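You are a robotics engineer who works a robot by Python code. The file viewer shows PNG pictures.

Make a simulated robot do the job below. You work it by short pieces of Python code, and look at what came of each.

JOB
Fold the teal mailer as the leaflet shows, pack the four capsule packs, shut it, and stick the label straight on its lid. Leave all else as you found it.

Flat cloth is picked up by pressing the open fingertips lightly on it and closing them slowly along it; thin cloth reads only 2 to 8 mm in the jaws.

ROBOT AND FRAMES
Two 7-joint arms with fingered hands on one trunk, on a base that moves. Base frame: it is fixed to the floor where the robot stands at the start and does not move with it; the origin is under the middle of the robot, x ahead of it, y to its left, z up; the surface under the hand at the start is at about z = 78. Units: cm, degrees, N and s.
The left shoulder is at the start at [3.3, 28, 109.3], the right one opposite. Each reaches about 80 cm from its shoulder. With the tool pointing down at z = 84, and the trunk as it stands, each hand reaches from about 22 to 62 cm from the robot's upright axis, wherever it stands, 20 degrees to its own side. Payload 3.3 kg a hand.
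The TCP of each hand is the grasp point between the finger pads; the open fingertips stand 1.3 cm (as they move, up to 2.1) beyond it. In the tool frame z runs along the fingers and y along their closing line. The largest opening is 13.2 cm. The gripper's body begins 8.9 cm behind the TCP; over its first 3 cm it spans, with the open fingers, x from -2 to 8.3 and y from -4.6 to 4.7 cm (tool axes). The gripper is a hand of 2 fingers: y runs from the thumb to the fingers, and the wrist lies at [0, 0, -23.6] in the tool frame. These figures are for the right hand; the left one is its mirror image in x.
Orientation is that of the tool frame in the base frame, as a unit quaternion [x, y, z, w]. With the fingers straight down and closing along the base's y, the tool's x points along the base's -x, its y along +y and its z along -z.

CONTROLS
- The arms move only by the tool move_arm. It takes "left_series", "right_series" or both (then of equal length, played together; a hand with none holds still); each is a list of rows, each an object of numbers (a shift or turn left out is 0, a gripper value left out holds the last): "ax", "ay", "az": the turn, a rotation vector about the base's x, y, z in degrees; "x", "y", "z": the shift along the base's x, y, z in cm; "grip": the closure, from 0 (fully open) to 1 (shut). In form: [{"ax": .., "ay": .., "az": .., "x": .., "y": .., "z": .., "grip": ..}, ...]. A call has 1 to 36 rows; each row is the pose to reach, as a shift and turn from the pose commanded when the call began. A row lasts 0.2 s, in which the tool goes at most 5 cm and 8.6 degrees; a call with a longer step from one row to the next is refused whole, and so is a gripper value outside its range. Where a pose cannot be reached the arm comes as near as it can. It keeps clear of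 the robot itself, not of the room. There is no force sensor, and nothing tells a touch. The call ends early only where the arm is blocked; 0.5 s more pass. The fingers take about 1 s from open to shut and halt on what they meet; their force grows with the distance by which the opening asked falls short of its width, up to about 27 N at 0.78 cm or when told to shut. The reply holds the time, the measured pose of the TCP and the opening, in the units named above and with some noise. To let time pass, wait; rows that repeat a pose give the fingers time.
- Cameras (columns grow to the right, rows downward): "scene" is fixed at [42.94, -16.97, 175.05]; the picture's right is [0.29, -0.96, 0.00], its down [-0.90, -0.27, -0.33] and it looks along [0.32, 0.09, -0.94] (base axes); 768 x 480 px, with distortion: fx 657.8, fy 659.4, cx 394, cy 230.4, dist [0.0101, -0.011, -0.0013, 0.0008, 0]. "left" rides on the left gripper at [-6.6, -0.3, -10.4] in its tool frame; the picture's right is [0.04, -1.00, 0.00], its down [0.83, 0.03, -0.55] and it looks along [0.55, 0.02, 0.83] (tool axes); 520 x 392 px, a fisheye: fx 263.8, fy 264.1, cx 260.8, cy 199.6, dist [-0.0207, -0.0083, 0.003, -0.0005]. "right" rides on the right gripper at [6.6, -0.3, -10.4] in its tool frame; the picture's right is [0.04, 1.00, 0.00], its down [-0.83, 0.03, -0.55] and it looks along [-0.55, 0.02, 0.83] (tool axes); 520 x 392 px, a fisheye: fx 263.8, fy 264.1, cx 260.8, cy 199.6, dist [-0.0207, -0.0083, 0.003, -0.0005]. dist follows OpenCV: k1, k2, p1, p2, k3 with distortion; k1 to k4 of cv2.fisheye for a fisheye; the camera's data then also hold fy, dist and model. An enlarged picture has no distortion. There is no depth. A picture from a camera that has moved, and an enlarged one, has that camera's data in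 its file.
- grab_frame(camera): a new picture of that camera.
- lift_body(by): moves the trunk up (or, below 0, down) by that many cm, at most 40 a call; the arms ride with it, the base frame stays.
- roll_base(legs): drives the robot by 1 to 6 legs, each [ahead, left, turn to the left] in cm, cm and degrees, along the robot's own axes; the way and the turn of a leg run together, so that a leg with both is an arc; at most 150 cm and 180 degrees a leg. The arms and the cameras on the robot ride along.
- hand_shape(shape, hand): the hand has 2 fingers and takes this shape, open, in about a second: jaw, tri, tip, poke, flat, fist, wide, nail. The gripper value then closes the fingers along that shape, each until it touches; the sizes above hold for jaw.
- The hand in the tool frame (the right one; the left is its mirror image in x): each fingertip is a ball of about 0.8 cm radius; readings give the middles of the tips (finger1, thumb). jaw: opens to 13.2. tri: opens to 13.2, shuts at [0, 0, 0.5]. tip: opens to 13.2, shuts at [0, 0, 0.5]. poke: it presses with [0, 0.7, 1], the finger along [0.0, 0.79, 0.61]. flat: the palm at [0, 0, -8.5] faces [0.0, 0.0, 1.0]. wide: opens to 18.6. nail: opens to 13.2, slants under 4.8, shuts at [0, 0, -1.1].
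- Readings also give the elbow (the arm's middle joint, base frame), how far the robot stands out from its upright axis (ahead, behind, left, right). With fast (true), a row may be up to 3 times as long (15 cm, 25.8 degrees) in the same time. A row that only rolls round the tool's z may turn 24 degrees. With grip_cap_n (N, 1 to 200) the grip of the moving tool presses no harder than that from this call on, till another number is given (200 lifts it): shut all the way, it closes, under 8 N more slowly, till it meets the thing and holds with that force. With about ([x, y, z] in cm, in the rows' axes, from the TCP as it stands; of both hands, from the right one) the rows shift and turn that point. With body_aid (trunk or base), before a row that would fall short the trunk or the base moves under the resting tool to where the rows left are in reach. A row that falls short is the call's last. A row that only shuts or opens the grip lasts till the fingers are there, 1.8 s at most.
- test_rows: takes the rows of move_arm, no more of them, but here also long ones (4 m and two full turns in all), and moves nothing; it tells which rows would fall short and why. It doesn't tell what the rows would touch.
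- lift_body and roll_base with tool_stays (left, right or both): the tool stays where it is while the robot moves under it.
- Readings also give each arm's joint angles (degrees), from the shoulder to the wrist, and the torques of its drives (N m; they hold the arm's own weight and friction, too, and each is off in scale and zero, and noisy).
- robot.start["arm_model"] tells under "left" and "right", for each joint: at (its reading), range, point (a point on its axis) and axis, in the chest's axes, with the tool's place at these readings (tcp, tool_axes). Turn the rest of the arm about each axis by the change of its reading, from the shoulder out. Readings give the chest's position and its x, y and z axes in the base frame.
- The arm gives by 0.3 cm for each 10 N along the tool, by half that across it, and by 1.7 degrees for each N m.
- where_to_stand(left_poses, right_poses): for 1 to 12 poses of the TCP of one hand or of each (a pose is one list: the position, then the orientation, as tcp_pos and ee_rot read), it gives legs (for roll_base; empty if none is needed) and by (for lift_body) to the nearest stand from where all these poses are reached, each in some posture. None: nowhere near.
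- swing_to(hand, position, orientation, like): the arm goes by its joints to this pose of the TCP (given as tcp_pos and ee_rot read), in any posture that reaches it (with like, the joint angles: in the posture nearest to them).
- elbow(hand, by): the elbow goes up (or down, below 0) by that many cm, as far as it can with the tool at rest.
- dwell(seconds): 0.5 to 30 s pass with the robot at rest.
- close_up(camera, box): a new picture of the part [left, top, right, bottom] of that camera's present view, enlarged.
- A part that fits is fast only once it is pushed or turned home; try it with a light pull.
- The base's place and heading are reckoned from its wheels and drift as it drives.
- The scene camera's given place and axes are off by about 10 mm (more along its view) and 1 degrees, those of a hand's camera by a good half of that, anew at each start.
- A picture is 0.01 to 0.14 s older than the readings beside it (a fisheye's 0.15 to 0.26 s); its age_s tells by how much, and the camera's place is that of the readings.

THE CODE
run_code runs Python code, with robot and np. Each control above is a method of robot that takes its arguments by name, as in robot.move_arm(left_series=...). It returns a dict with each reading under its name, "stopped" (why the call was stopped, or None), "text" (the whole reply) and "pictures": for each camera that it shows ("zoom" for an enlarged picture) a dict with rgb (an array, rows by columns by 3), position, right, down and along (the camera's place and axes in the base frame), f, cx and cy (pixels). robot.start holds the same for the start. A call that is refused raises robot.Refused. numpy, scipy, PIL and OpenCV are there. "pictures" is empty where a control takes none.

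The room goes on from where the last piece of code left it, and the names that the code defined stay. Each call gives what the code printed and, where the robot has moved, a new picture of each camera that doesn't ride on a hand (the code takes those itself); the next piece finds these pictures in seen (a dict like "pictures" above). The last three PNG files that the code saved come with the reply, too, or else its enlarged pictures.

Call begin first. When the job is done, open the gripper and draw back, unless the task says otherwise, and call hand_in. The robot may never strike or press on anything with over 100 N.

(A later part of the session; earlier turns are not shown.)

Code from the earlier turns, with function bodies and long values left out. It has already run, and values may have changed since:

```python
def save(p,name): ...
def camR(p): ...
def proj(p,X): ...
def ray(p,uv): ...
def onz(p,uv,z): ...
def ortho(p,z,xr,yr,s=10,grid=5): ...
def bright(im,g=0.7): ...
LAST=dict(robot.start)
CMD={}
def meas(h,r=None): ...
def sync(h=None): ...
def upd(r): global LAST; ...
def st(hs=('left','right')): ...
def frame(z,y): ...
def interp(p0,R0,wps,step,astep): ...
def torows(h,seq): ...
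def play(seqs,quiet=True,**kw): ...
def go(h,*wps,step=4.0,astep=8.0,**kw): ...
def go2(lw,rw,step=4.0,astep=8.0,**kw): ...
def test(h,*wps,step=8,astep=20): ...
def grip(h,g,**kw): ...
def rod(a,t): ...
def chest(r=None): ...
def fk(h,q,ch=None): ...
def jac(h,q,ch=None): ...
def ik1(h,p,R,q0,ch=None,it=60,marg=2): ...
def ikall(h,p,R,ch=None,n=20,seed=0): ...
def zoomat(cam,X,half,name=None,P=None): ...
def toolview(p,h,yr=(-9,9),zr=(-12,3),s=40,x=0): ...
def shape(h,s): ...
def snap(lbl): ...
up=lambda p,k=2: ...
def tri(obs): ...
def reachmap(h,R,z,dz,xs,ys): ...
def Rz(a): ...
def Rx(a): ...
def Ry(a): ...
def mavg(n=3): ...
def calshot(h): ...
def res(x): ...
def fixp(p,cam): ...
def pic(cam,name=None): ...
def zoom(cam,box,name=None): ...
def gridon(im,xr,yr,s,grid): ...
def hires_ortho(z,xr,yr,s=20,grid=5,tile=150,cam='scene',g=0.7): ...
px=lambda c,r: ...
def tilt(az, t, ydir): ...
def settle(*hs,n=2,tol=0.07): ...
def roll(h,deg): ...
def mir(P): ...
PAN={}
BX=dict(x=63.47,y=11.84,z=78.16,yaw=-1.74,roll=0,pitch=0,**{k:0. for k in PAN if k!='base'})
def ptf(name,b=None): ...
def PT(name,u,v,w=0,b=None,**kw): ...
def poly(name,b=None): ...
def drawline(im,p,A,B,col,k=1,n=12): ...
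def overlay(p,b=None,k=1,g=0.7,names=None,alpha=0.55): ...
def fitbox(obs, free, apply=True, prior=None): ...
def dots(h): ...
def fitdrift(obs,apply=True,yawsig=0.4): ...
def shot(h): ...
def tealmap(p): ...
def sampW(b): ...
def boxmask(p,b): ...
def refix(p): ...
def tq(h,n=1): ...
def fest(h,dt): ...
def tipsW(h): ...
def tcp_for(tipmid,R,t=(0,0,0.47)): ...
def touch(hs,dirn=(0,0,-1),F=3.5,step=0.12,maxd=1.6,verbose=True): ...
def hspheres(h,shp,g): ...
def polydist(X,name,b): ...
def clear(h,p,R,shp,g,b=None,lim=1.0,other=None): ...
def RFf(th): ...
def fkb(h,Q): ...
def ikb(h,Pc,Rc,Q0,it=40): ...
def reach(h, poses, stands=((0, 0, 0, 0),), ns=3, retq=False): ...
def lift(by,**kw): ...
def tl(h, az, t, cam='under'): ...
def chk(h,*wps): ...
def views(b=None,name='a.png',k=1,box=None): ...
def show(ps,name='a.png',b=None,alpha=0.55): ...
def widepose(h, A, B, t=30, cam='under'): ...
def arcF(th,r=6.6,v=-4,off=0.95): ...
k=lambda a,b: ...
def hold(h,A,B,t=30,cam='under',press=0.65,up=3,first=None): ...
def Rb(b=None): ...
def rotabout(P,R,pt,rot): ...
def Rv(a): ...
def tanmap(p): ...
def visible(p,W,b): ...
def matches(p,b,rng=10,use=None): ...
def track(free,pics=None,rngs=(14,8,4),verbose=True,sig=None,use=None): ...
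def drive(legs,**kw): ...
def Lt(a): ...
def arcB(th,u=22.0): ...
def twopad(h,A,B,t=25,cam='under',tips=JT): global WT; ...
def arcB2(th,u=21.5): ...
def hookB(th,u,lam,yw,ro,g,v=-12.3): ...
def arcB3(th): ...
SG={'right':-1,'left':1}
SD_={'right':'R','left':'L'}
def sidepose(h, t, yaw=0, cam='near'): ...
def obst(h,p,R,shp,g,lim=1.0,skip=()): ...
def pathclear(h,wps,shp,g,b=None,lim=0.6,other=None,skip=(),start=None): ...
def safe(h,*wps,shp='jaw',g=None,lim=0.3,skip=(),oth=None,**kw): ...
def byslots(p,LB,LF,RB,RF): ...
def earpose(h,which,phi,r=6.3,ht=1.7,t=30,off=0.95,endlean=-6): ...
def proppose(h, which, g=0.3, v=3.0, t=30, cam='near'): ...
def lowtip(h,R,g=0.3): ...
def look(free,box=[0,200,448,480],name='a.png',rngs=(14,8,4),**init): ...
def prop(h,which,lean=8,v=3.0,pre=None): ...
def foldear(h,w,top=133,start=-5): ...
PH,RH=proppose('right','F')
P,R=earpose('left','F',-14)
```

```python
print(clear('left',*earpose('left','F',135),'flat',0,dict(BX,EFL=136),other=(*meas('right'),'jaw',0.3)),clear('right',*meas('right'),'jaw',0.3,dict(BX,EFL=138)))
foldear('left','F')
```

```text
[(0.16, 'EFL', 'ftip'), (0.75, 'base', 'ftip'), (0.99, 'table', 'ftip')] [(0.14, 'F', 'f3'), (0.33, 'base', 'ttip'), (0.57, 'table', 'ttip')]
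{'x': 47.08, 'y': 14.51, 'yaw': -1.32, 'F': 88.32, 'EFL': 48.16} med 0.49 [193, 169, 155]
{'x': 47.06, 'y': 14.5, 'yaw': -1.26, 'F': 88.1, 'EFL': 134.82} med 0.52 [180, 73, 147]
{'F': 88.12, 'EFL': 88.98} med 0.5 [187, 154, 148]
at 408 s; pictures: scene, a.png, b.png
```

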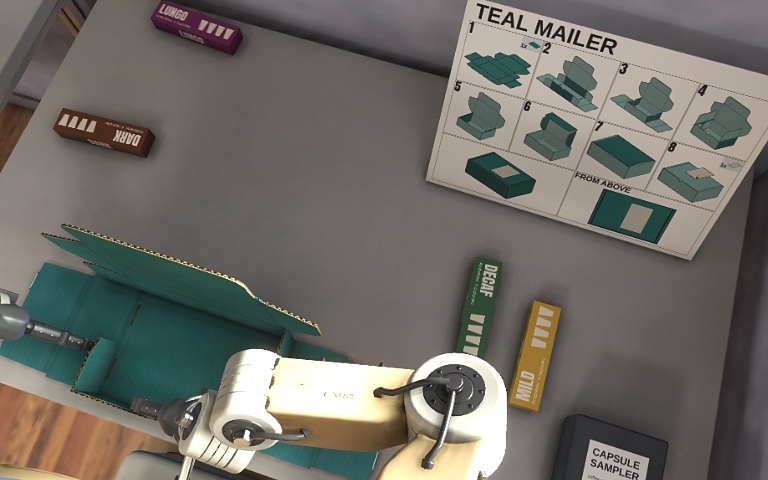

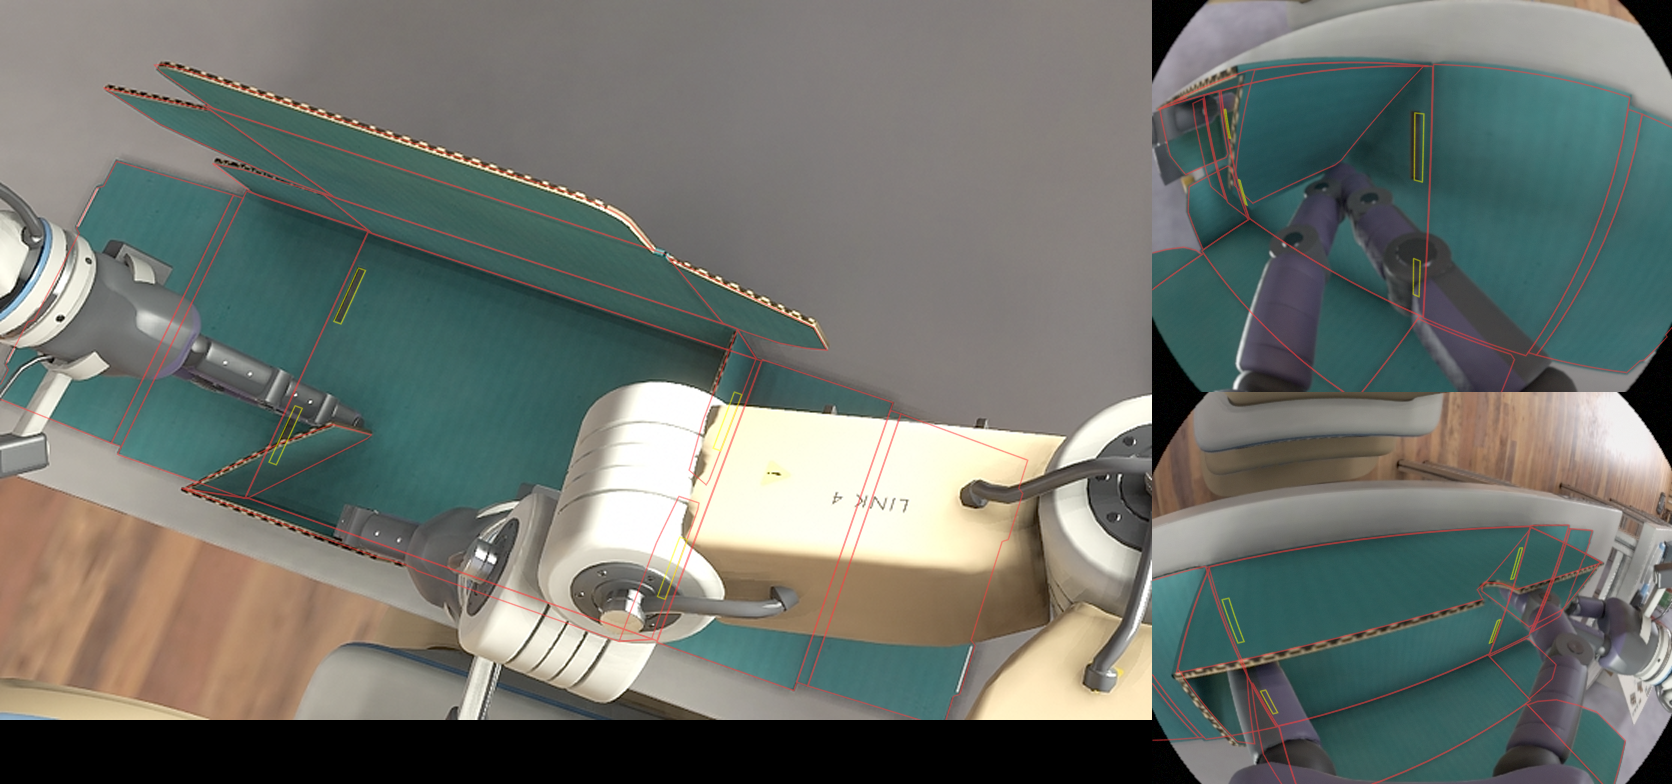

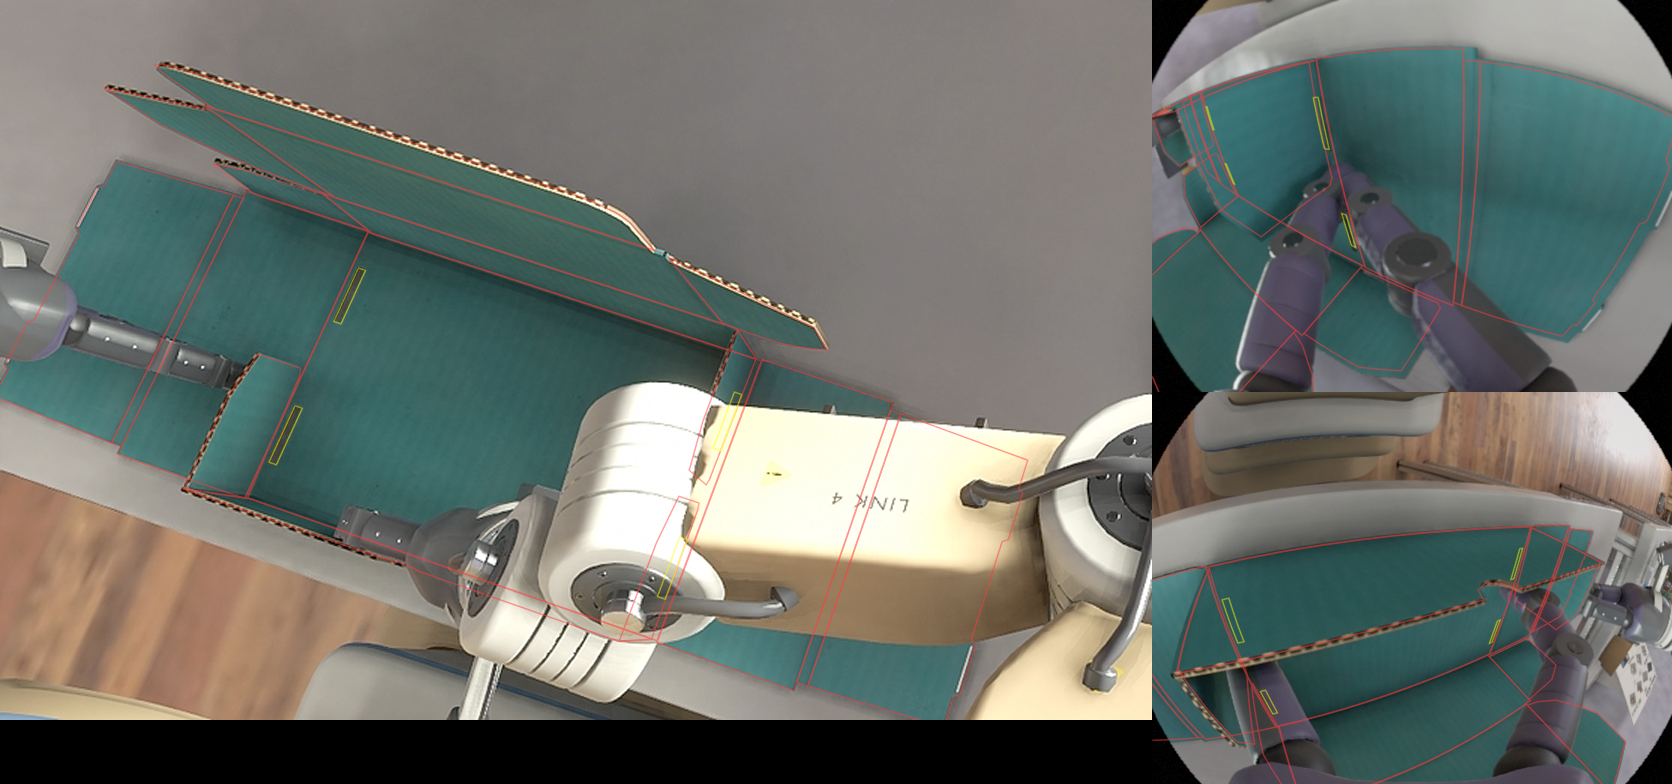

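```python
def armclear(h,q=None,b=None,lim=2.5):
    q=LAST[h+'_joint angles'] if q is None else q; P=fk(h,q)[2]; out=[]
    X=np.vstack([P[3]+(P[4]-P[3])*np.linspace(0,1,8)[:,None],P[5:7]]); r=np.r_[[5.5]*8,5.0,3.5]
    for n in PAN:
        d=polydist(X,n,b or BX)-r
        if d.min()<lim: out.append((round(float(d.min()),1),n,int(d.argmin())))
    return out
def proppose(h,which,g=0.3,v=3.0,t=30,cam='near'):
    su=-1 if which=='F' else 1; R=sidepose(h,t,16 if which=='B' else -3,cam)
    if which=='B': R=Rv(-6)*R
    S,N=hspheres(h,'jaw',g); tips=R.apply(S[[i for i,x in enumerate(N) if 'tip' in x],:3]); lo,hi=tips[tips[:,2].argsort()]
    A=PT('base',su*6.95,-SG[h]*v); P=A-hi; P[2]=78.3+0.95-lo[2]
    return P,R
go('right',(CMD['right'][0]+[0.7,0,2.5],),step=2)
prop('right','B',lean=5); print(armclear('right'))
P,R=earpose('left','B',-14)
safe('left',(CMD['left'][0]+[0,9,1],),(P+[-2,6,1.5],R),(P+[0,5,0.5],),(P+[0,0,0.3],),step=3); settle('left',n=1)
look(['x','y','yaw','B','L','F','EBL'],rngs=(8,4)); st()
print([clear('left',*earpose('left','B',a),'flat',0,dict(BX,EBL=a),other=(*meas('right'),'jaw',0.3)) for a in (90,110,135)])
```

```text
right touch f 6.7 lag 0.14 tips [[53.49, 17.24, 84.96], [51.85, 8.25, 79.32]]
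[]
{'x': 47.06, 'y': 14.49, 'yaw': -1.25, 'B': 88.19, 'L': 1.36, 'F': 87.66, 'EBL': -0.37} med 0.37 [188, 44, 50]
left p [57.94 35.62 80.22] err [ 0.05 -0.08  0.22] rerr [-0.15 -0.28  0.09] z [-0.22 -0.5  -0.84] y [ 0.1  -0.87  0.49] open 0.01 q [77.4, 35.7, -112.6, 67.3, -50.9, 33.1, 38.6]
right p [52.84 12.47 82.38] err [-0.01 -0.12  0.43] rerr [-0.72  0.09 -0.  ] z [ 0.24  0.46 -0.85] y [0.2  0.83 0.51] open 9.34 q [65.8, 16.8, -99.2, 105.6, -44.6, -36.5, 84.7]
[[(0.0, 'EBL', 'ftip'), (0.75, 'SL', 'ftip'), (0.88, 'base', 'ftip'), (0.99, 'table', 'ftip')], [(0.02, 'EBL', 'ftip'), (0.75, 'base', 'ftip'), (0.99, 'table', 'ftip')], [(0.04, 'EBL', 'ftip'), (0.75, 'base', 'ftip'), (0.99, 'table', 'ftip')]]
at 420 s; pictures: scene, a.png
```

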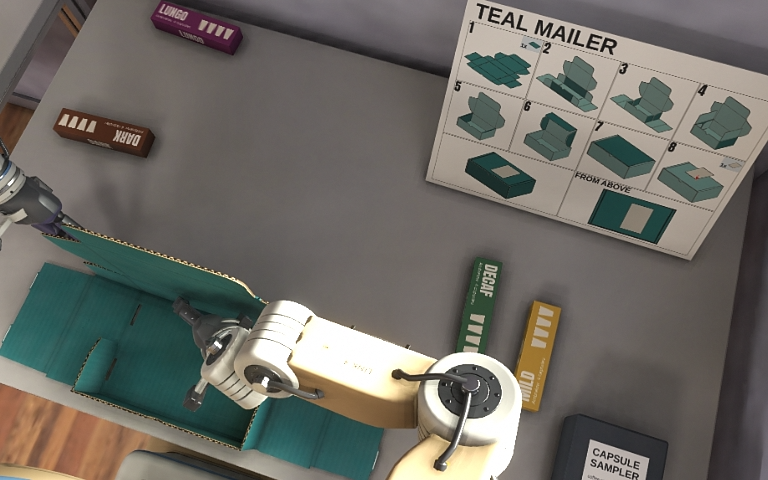

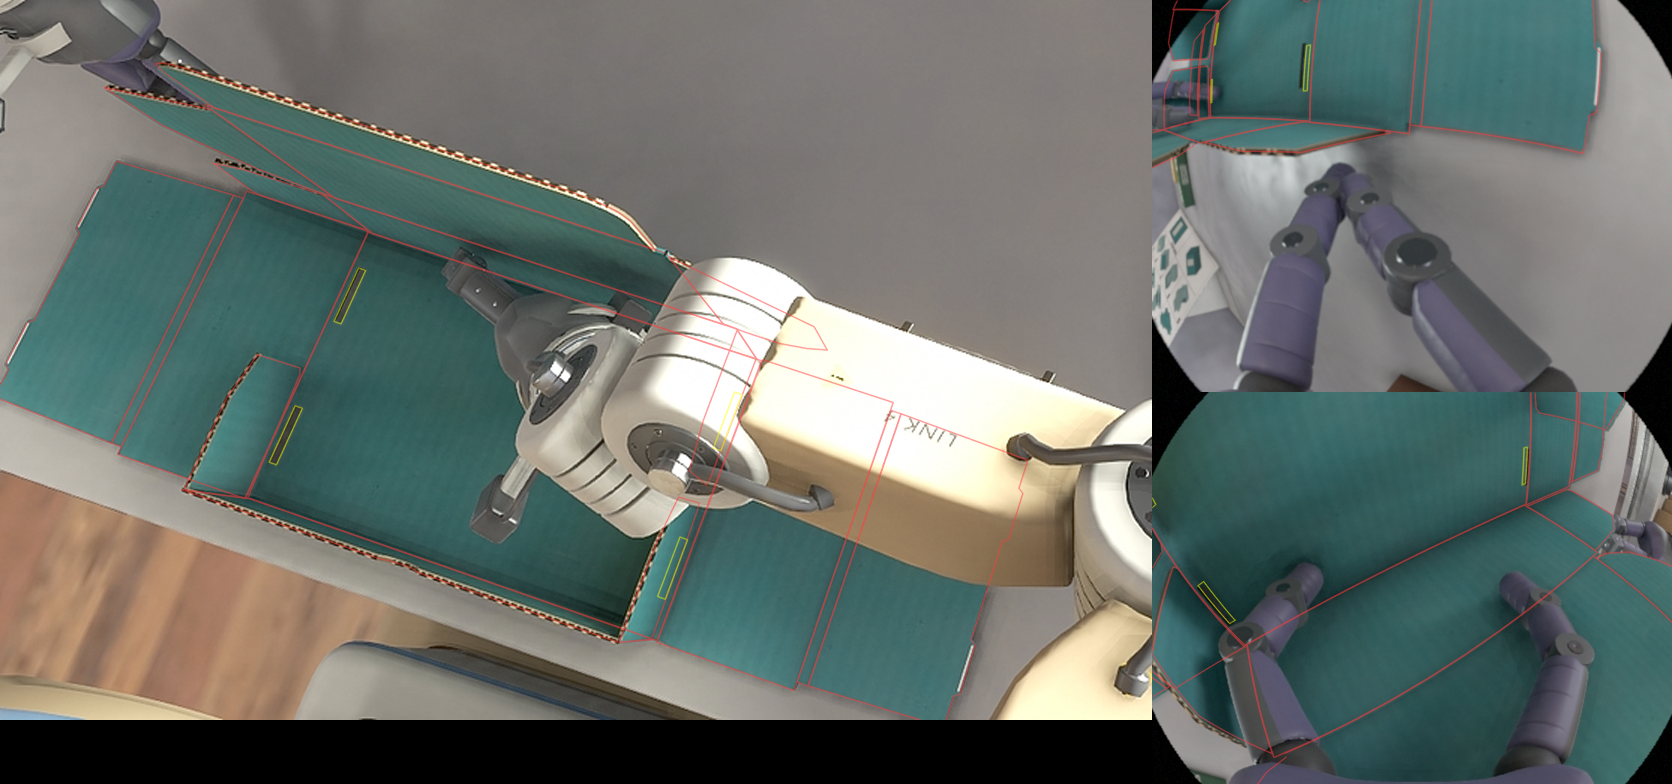

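```python
foldear('left','B',top=134)
```

```text
{'x': 47.05, 'y': 14.49, 'yaw': -1.26, 'B': 90.53, 'EBL': 48.57} med 0.46 [196, 68, 32]
{'x': 47.07, 'y': 14.51, 'yaw': -1.26, 'B': 89.33, 'EBL': 136.86} med 0.42 [195, 51, 38]
{'B': 89.33, 'EBL': 91.69} med 0.39 [194, 45, 28]
at 427 s; pictures: scene, a.png, b.png
```

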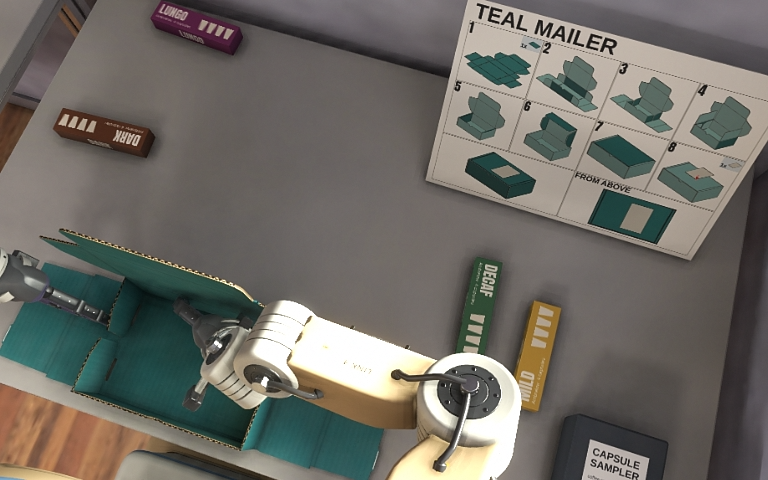

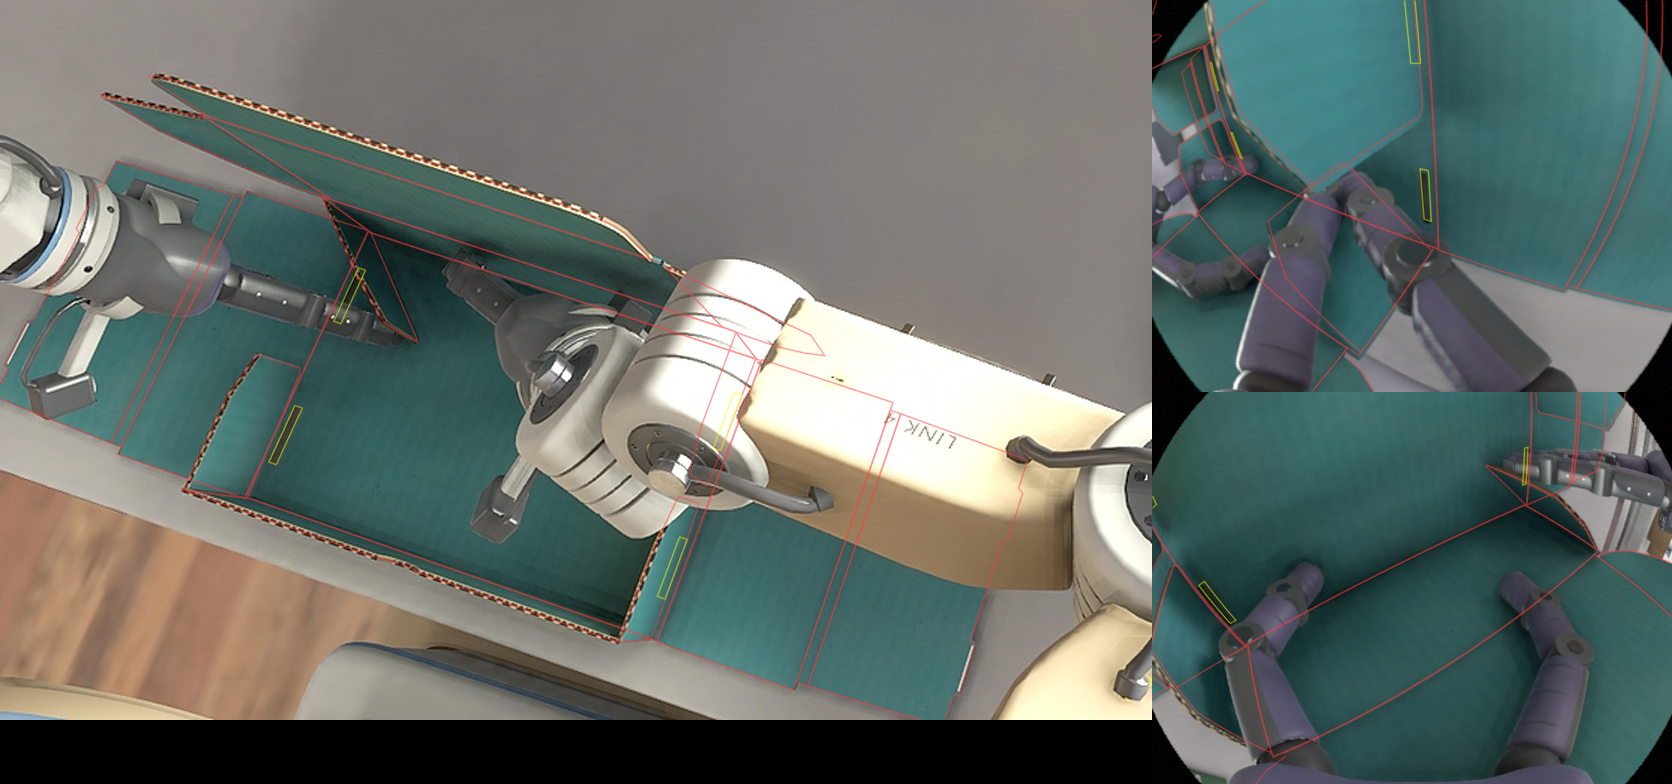

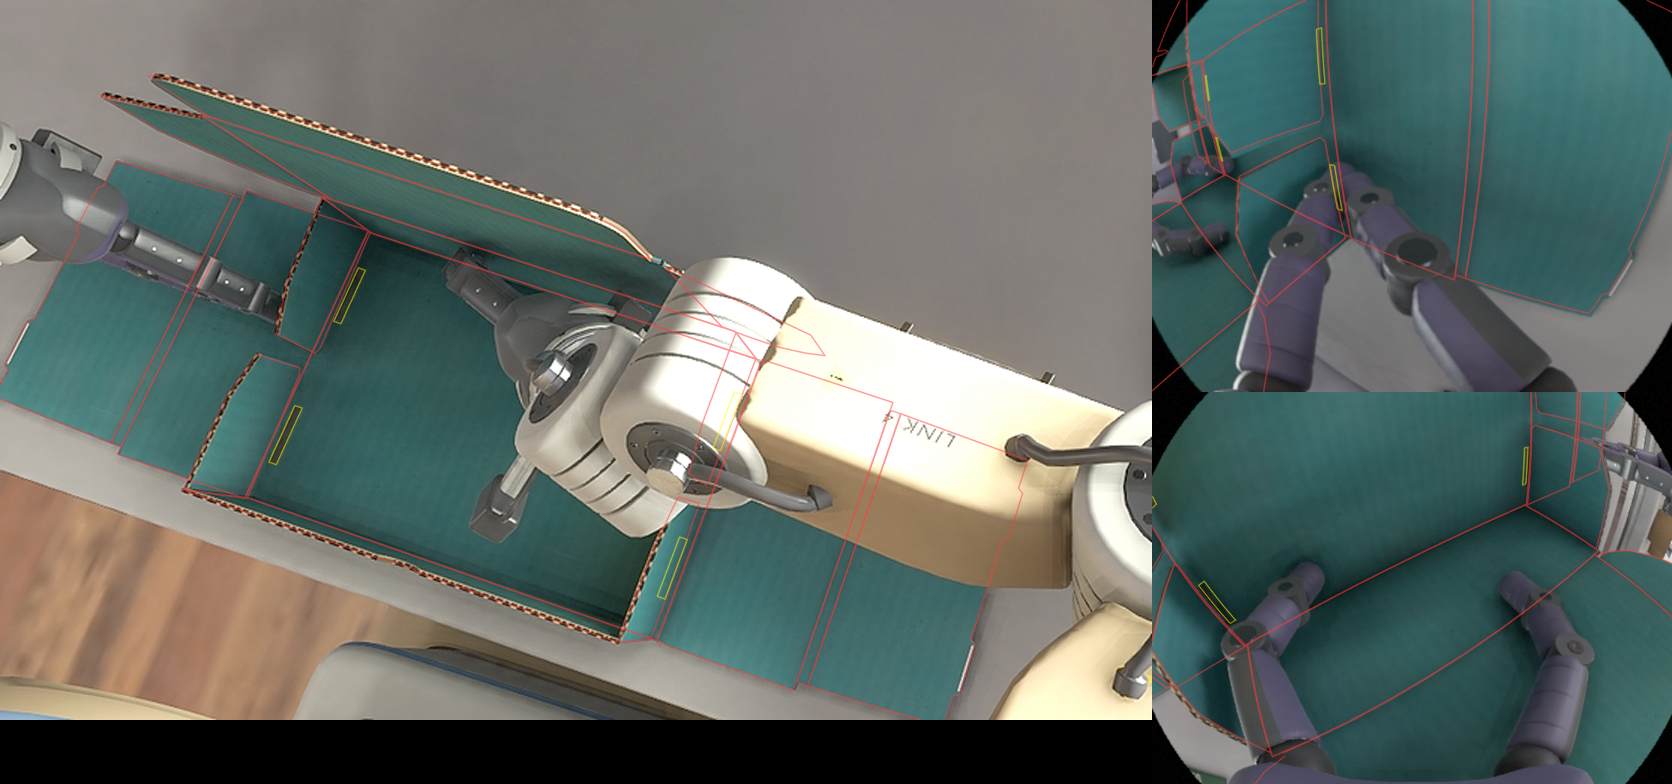

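```python
def holdmid(h,u=-1,v=0.5,t=25,yaw=15,pre=()):
    R=sidepose(h,t,yaw); P=tcp_for(PT('base',u,SG[h]*v,1.2),R)
    safe(h,*pre,(P+[0,0,3],R),(P+[0,0,0.8],),step=3,lim=0.05); touch([h],F=4); go(h,(CMD[h][0]+[0,0,-0.5],))
go2([(CMD['left'][0]+[0,4,2],),(CMD['left'][0]+[0,12,6],)],[(CMD['right'][0]+[-1,0,0.8],),(CMD['right'][0]+[-4,2,4],)],step=2)
grip('right',1,grip_cap_n=6); holdmid('right')
shape('left','nail'); grip('left',0.66); upd(robot.dwell(seconds=0.5)); print(LAST['left_fingertips'])
RN=sidepose('left',7); tipN=np.array(LAST['left_fingertips'][1])
PN=tcp_for(PT('IL',0,28.43+1.5,0.85),RN,tipN)
safe('left',(PN+[0,0,4],RN),(PN+[0,0,0.7],),step=3); settle('left',n=1)
touch(['left'],F=2,step=0.08)
look(['x','y','yaw','B','L','F'],box=[0,230,240,380],rngs=(8,4)); print(tipsW('left'),PT('IL',0,28.43))
zoom('left',[270,110,450,290],'b.png');
```

```text
right touch f 6.5 lag 0.16 tips [[46.11, 14.38, 79.57], [45.66, 13.37, 79.18]]
[[0.01, 2.96, -1.06], [-0.02, -3.18, -1.09]]
left touch f 3.2 lag 0.10 tips [[47.67, 38.02, 80.34], [47.78, 44.24, 79.6]]
{'x': 46.85, 'y': 14.46, 'yaw': -1.64, 'B': 89.55, 'L': 0.75, 'F': 88.19} med 0.61 [102, 53, 130]
[[47.67 38.02 80.34]
 [47.78 44.24 79.6 ]] [47.66 42.88 78.14]
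at 448 s; pictures: scene, a.png, b.png
```

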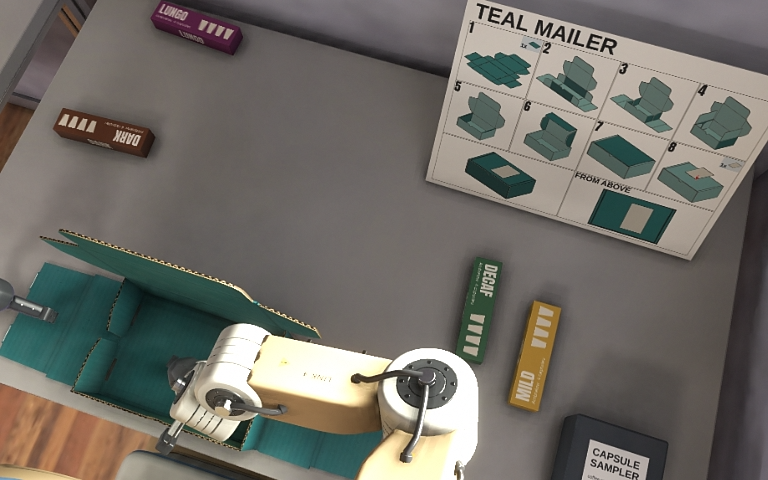

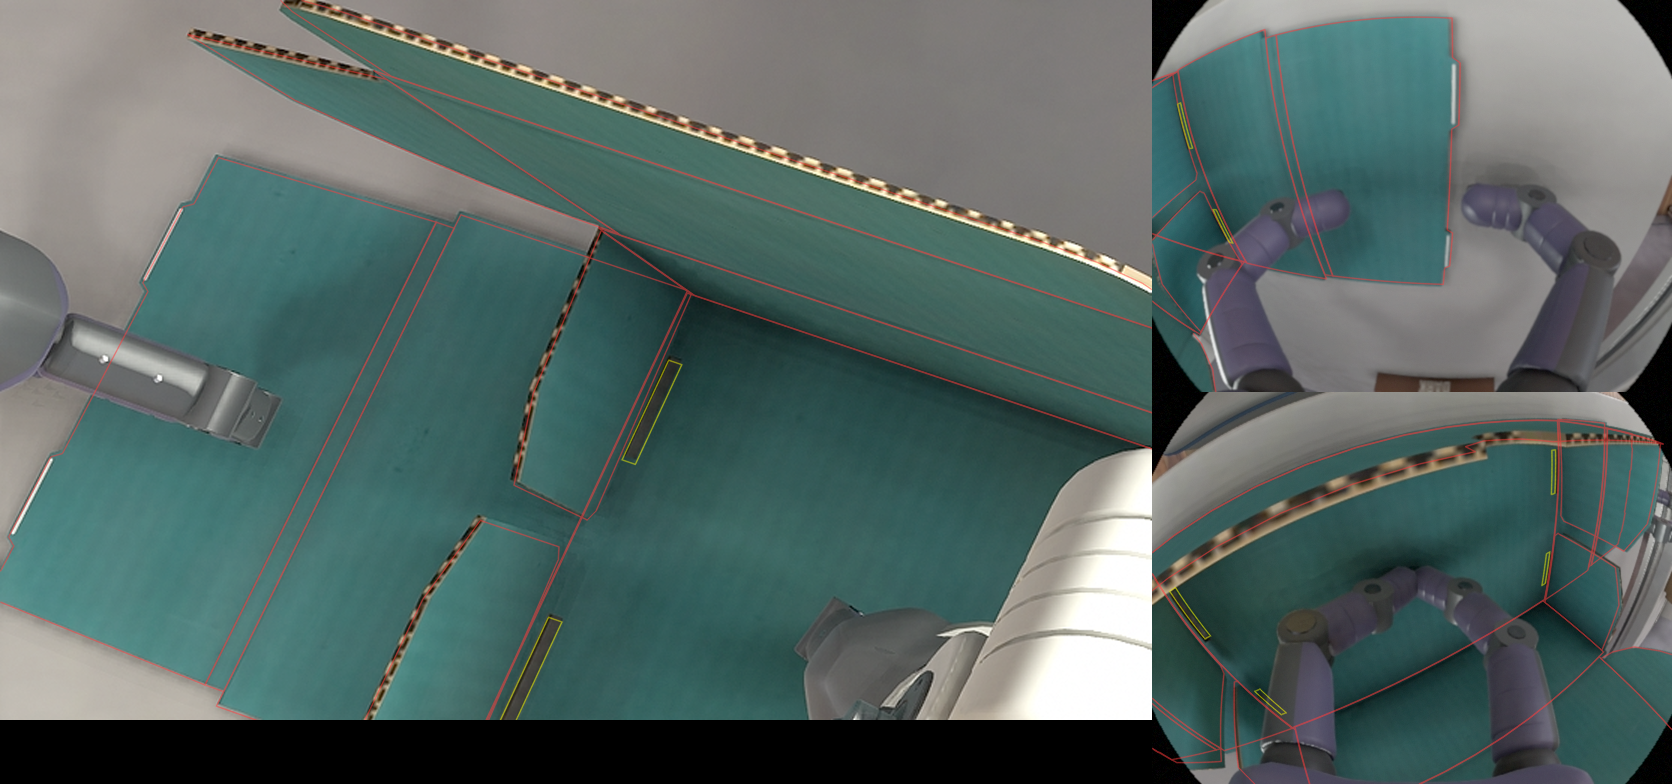

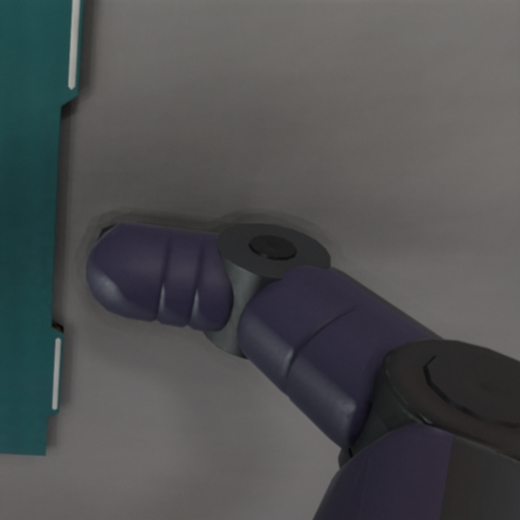

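```python
go('left',(CMD['left'][0]+[0,0,-0.4],)); t0=tq('left',2)
for i in range(6):
    go('left',(CMD['left'][0]+[0,0,-0.1],)); print(np.round(meas('left')[0]-CMD['left'][0],2),tipsW('left')[1],fest('left',np.array(LAST['left_joint torques'])-t0))
    if tipsW('left')[1][2]<79.05 and fest('left',np.array(LAST['left_joint torques'])-t0)[2]>3.5: break
```

```text
[ 0.03 -0.13  0.17] [47.74 44.31 79.21] [-0.61  1.12  1.65]
[ 0.11 -0.18  0.1 ] [47.82 44.26 79.04] [-0.56  0.97  1.89]
[ 0.01 -0.19  0.11] [47.72 44.25 78.95] [-1.14  0.95  4.  ]
at 451 s; pictures: scene
```

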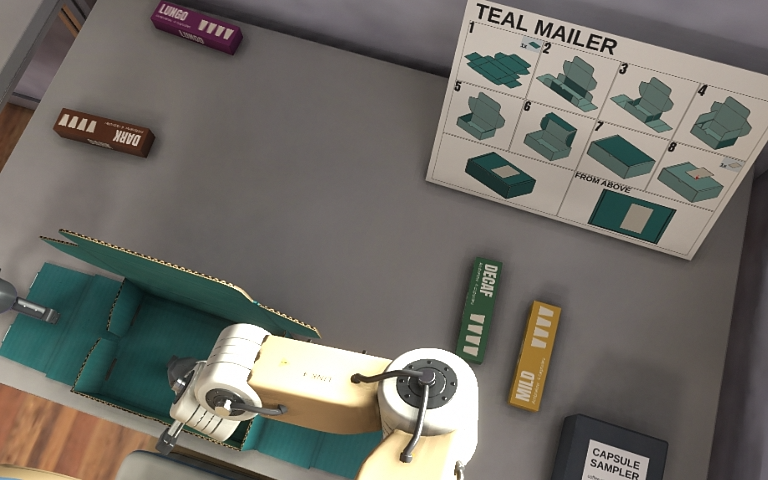

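```python
go('left',(CMD['left'][0]+[0,0,-0.08],)); inw=Rb().apply([0,-1,0]); t0=tq('left',2)
for i in range(9):
    go('left',(CMD['left'][0]+0.15*inw,)); f=fest('left',np.array(LAST['left_joint torques'])-t0); print(np.round(meas('left')[0]-CMD['left'][0],2),tipsW('left')[1],f)
    if f[1]>6: break
zoom('left',[250,110,430,290],'b.png');
```

```text
[ 0.01 -0.02  0.05] [47.72 44.27 78.81] [-0.46  0.35 -0.42]
[ 0.09 -0.03  0.12] [47.79 44.11 78.88] [-1.16  1.23  3.82]
[ 0.01 -0.07  0.09] [47.71 43.92 78.85] [-0.48  0.96  1.64]
[ 0.08 -0.17  0.01] [47.78 43.67 78.77] [0.   0.58 0.22]
[0.19 0.04 0.19] [47.88 43.73 78.95] [-1.28  0.59  1.09]
[ 0.08 -0.07  0.22] [47.76 43.57 79.02] [-0.65  1.6  -0.03]
[ 0.06 -0.01  0.2 ] [47.8  43.43 78.95] [0.25 5.22 1.01]
[0.06 0.1  0.16] [47.8  43.39 78.91] [-1.16  7.3   3.02]
at 456 s; pictures: scene, b.png
```

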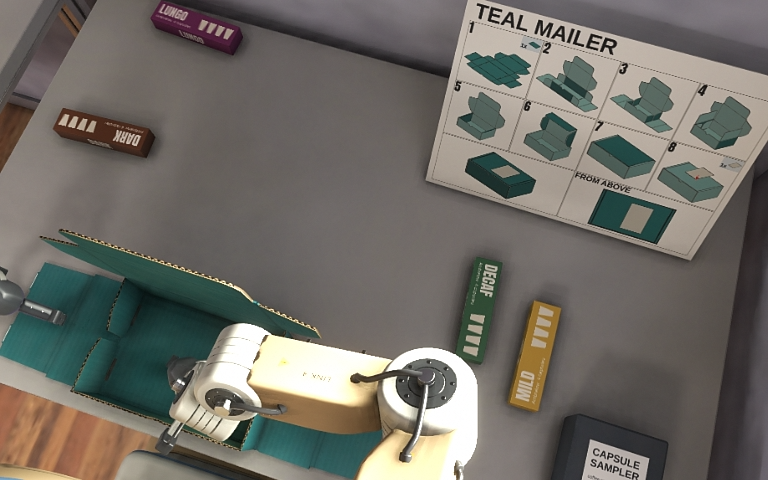

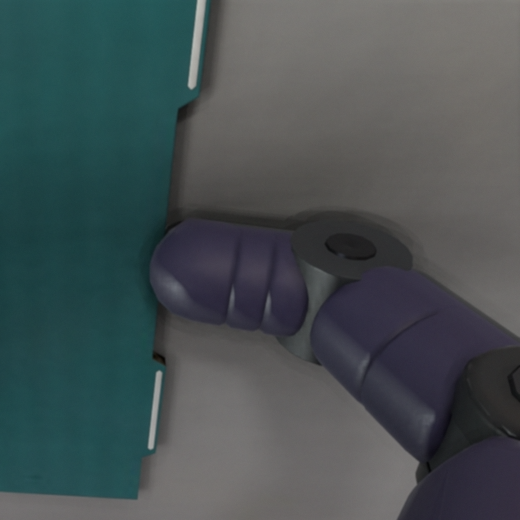

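```python
N0=CMD['left'][0].copy(); E0=PT('IL',0,28.43)
def nailarc(a,sh=0.0): return (N0+PT('IL',0,28.43-sh,SL=a)-E0,)
go('left',*[nailarc(a,0.004*a) for a in np.arange(1,10.1,1.5)],step=1)
print(fest('left',np.array(LAST['left_joint torques'])-t0))
look(['x','y','yaw','SL'],box=[0,230,240,380],SL=8)
zoom('left',[250,110,430,290],'b.png');
```

```text
[0.19 9.73 3.54]
{'x': 46.85, 'y': 14.46, 'yaw': -1.65, 'SL': 8.12} med 0.63 [97, 52, 127]
at 458 s; pictures: scene, a.png, b.png
```

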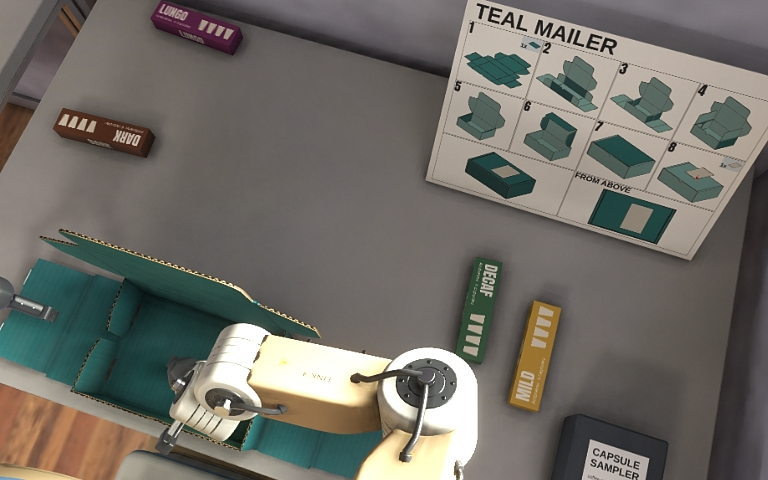

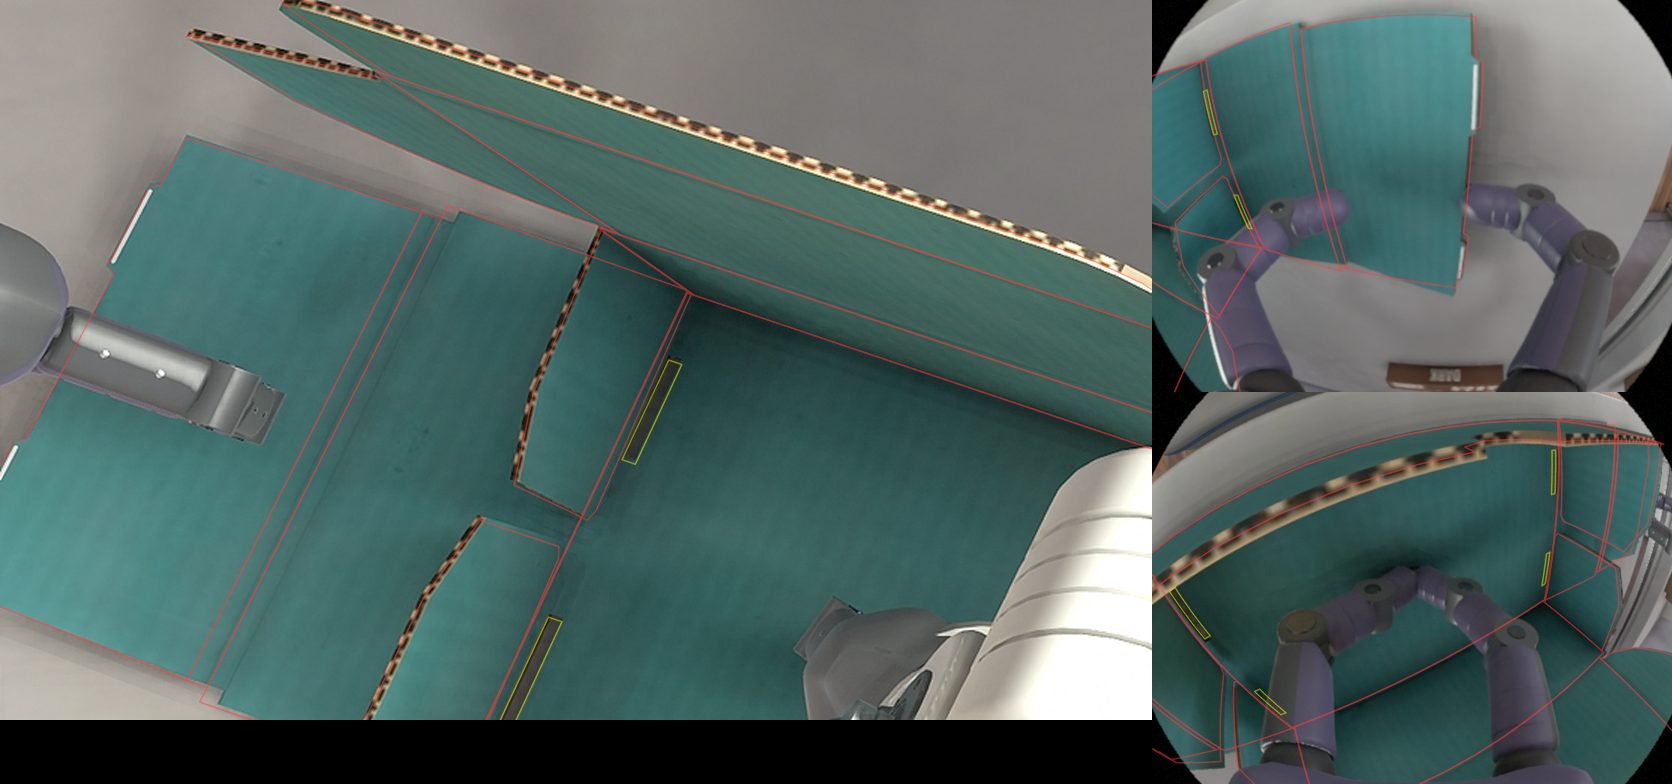

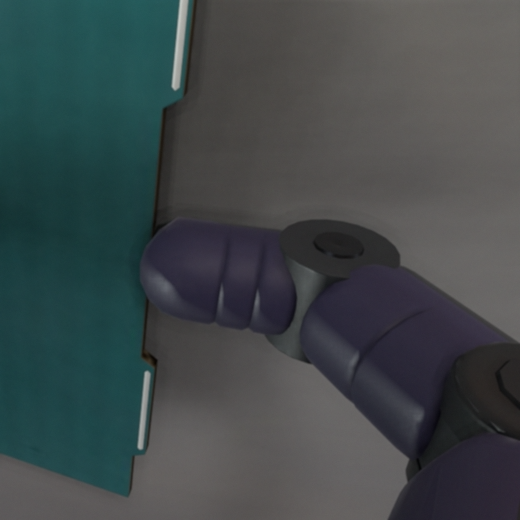

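```python
look(['SL','PL','IL'],box=[0,230,240,380],SL=1,PL=8,IL=8,rngs=(8,4));
```

```text
{'SL': 1.07, 'PL': 41.7, 'IL': -25.66} med 0.59 [99, 56, 126]
at 458 s; pictures: a.png
```

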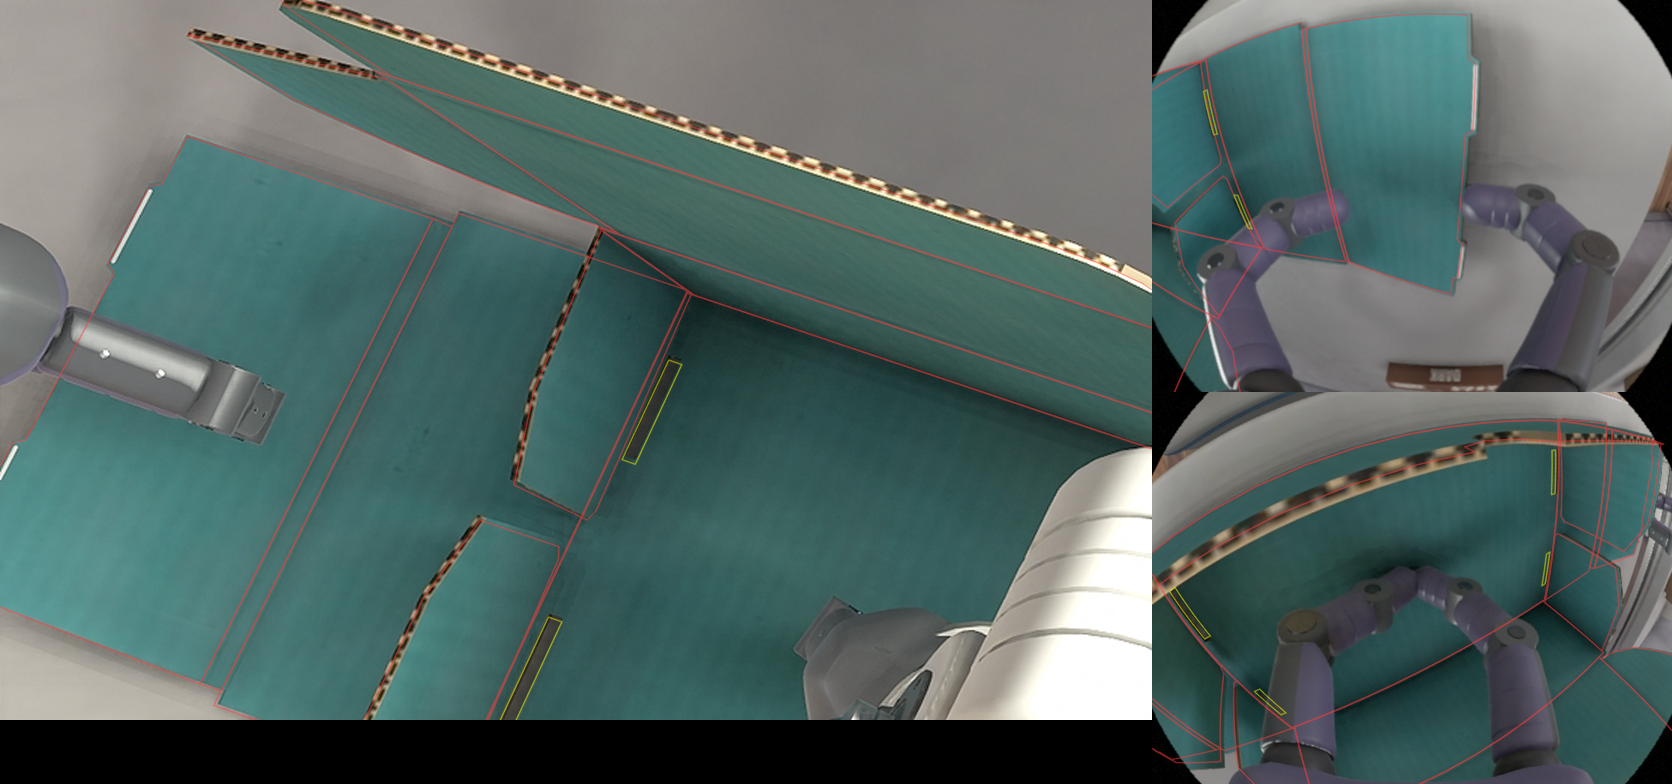

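```python
zoom('left',[100,0,220,120],'b.png')
go('left',*[nailarc(a,0.04) for a in np.arange(12,30.1,2)],step=1)
print(fest('left',np.array(LAST['left_joint torques'])-t0))
look(['SL','PL'],box=[0,230,240,380],SL=20,PL=9,IL=9); zoom('left',[250,110,430,290],'c.png');
```

```text
[-2.48  2.76  2.94]
{'SL': 8.48, 'PL': -26.06} med 0.64 [91, 81, 129]
at 461 s; pictures: scene, b.png, a.png, c.png
```

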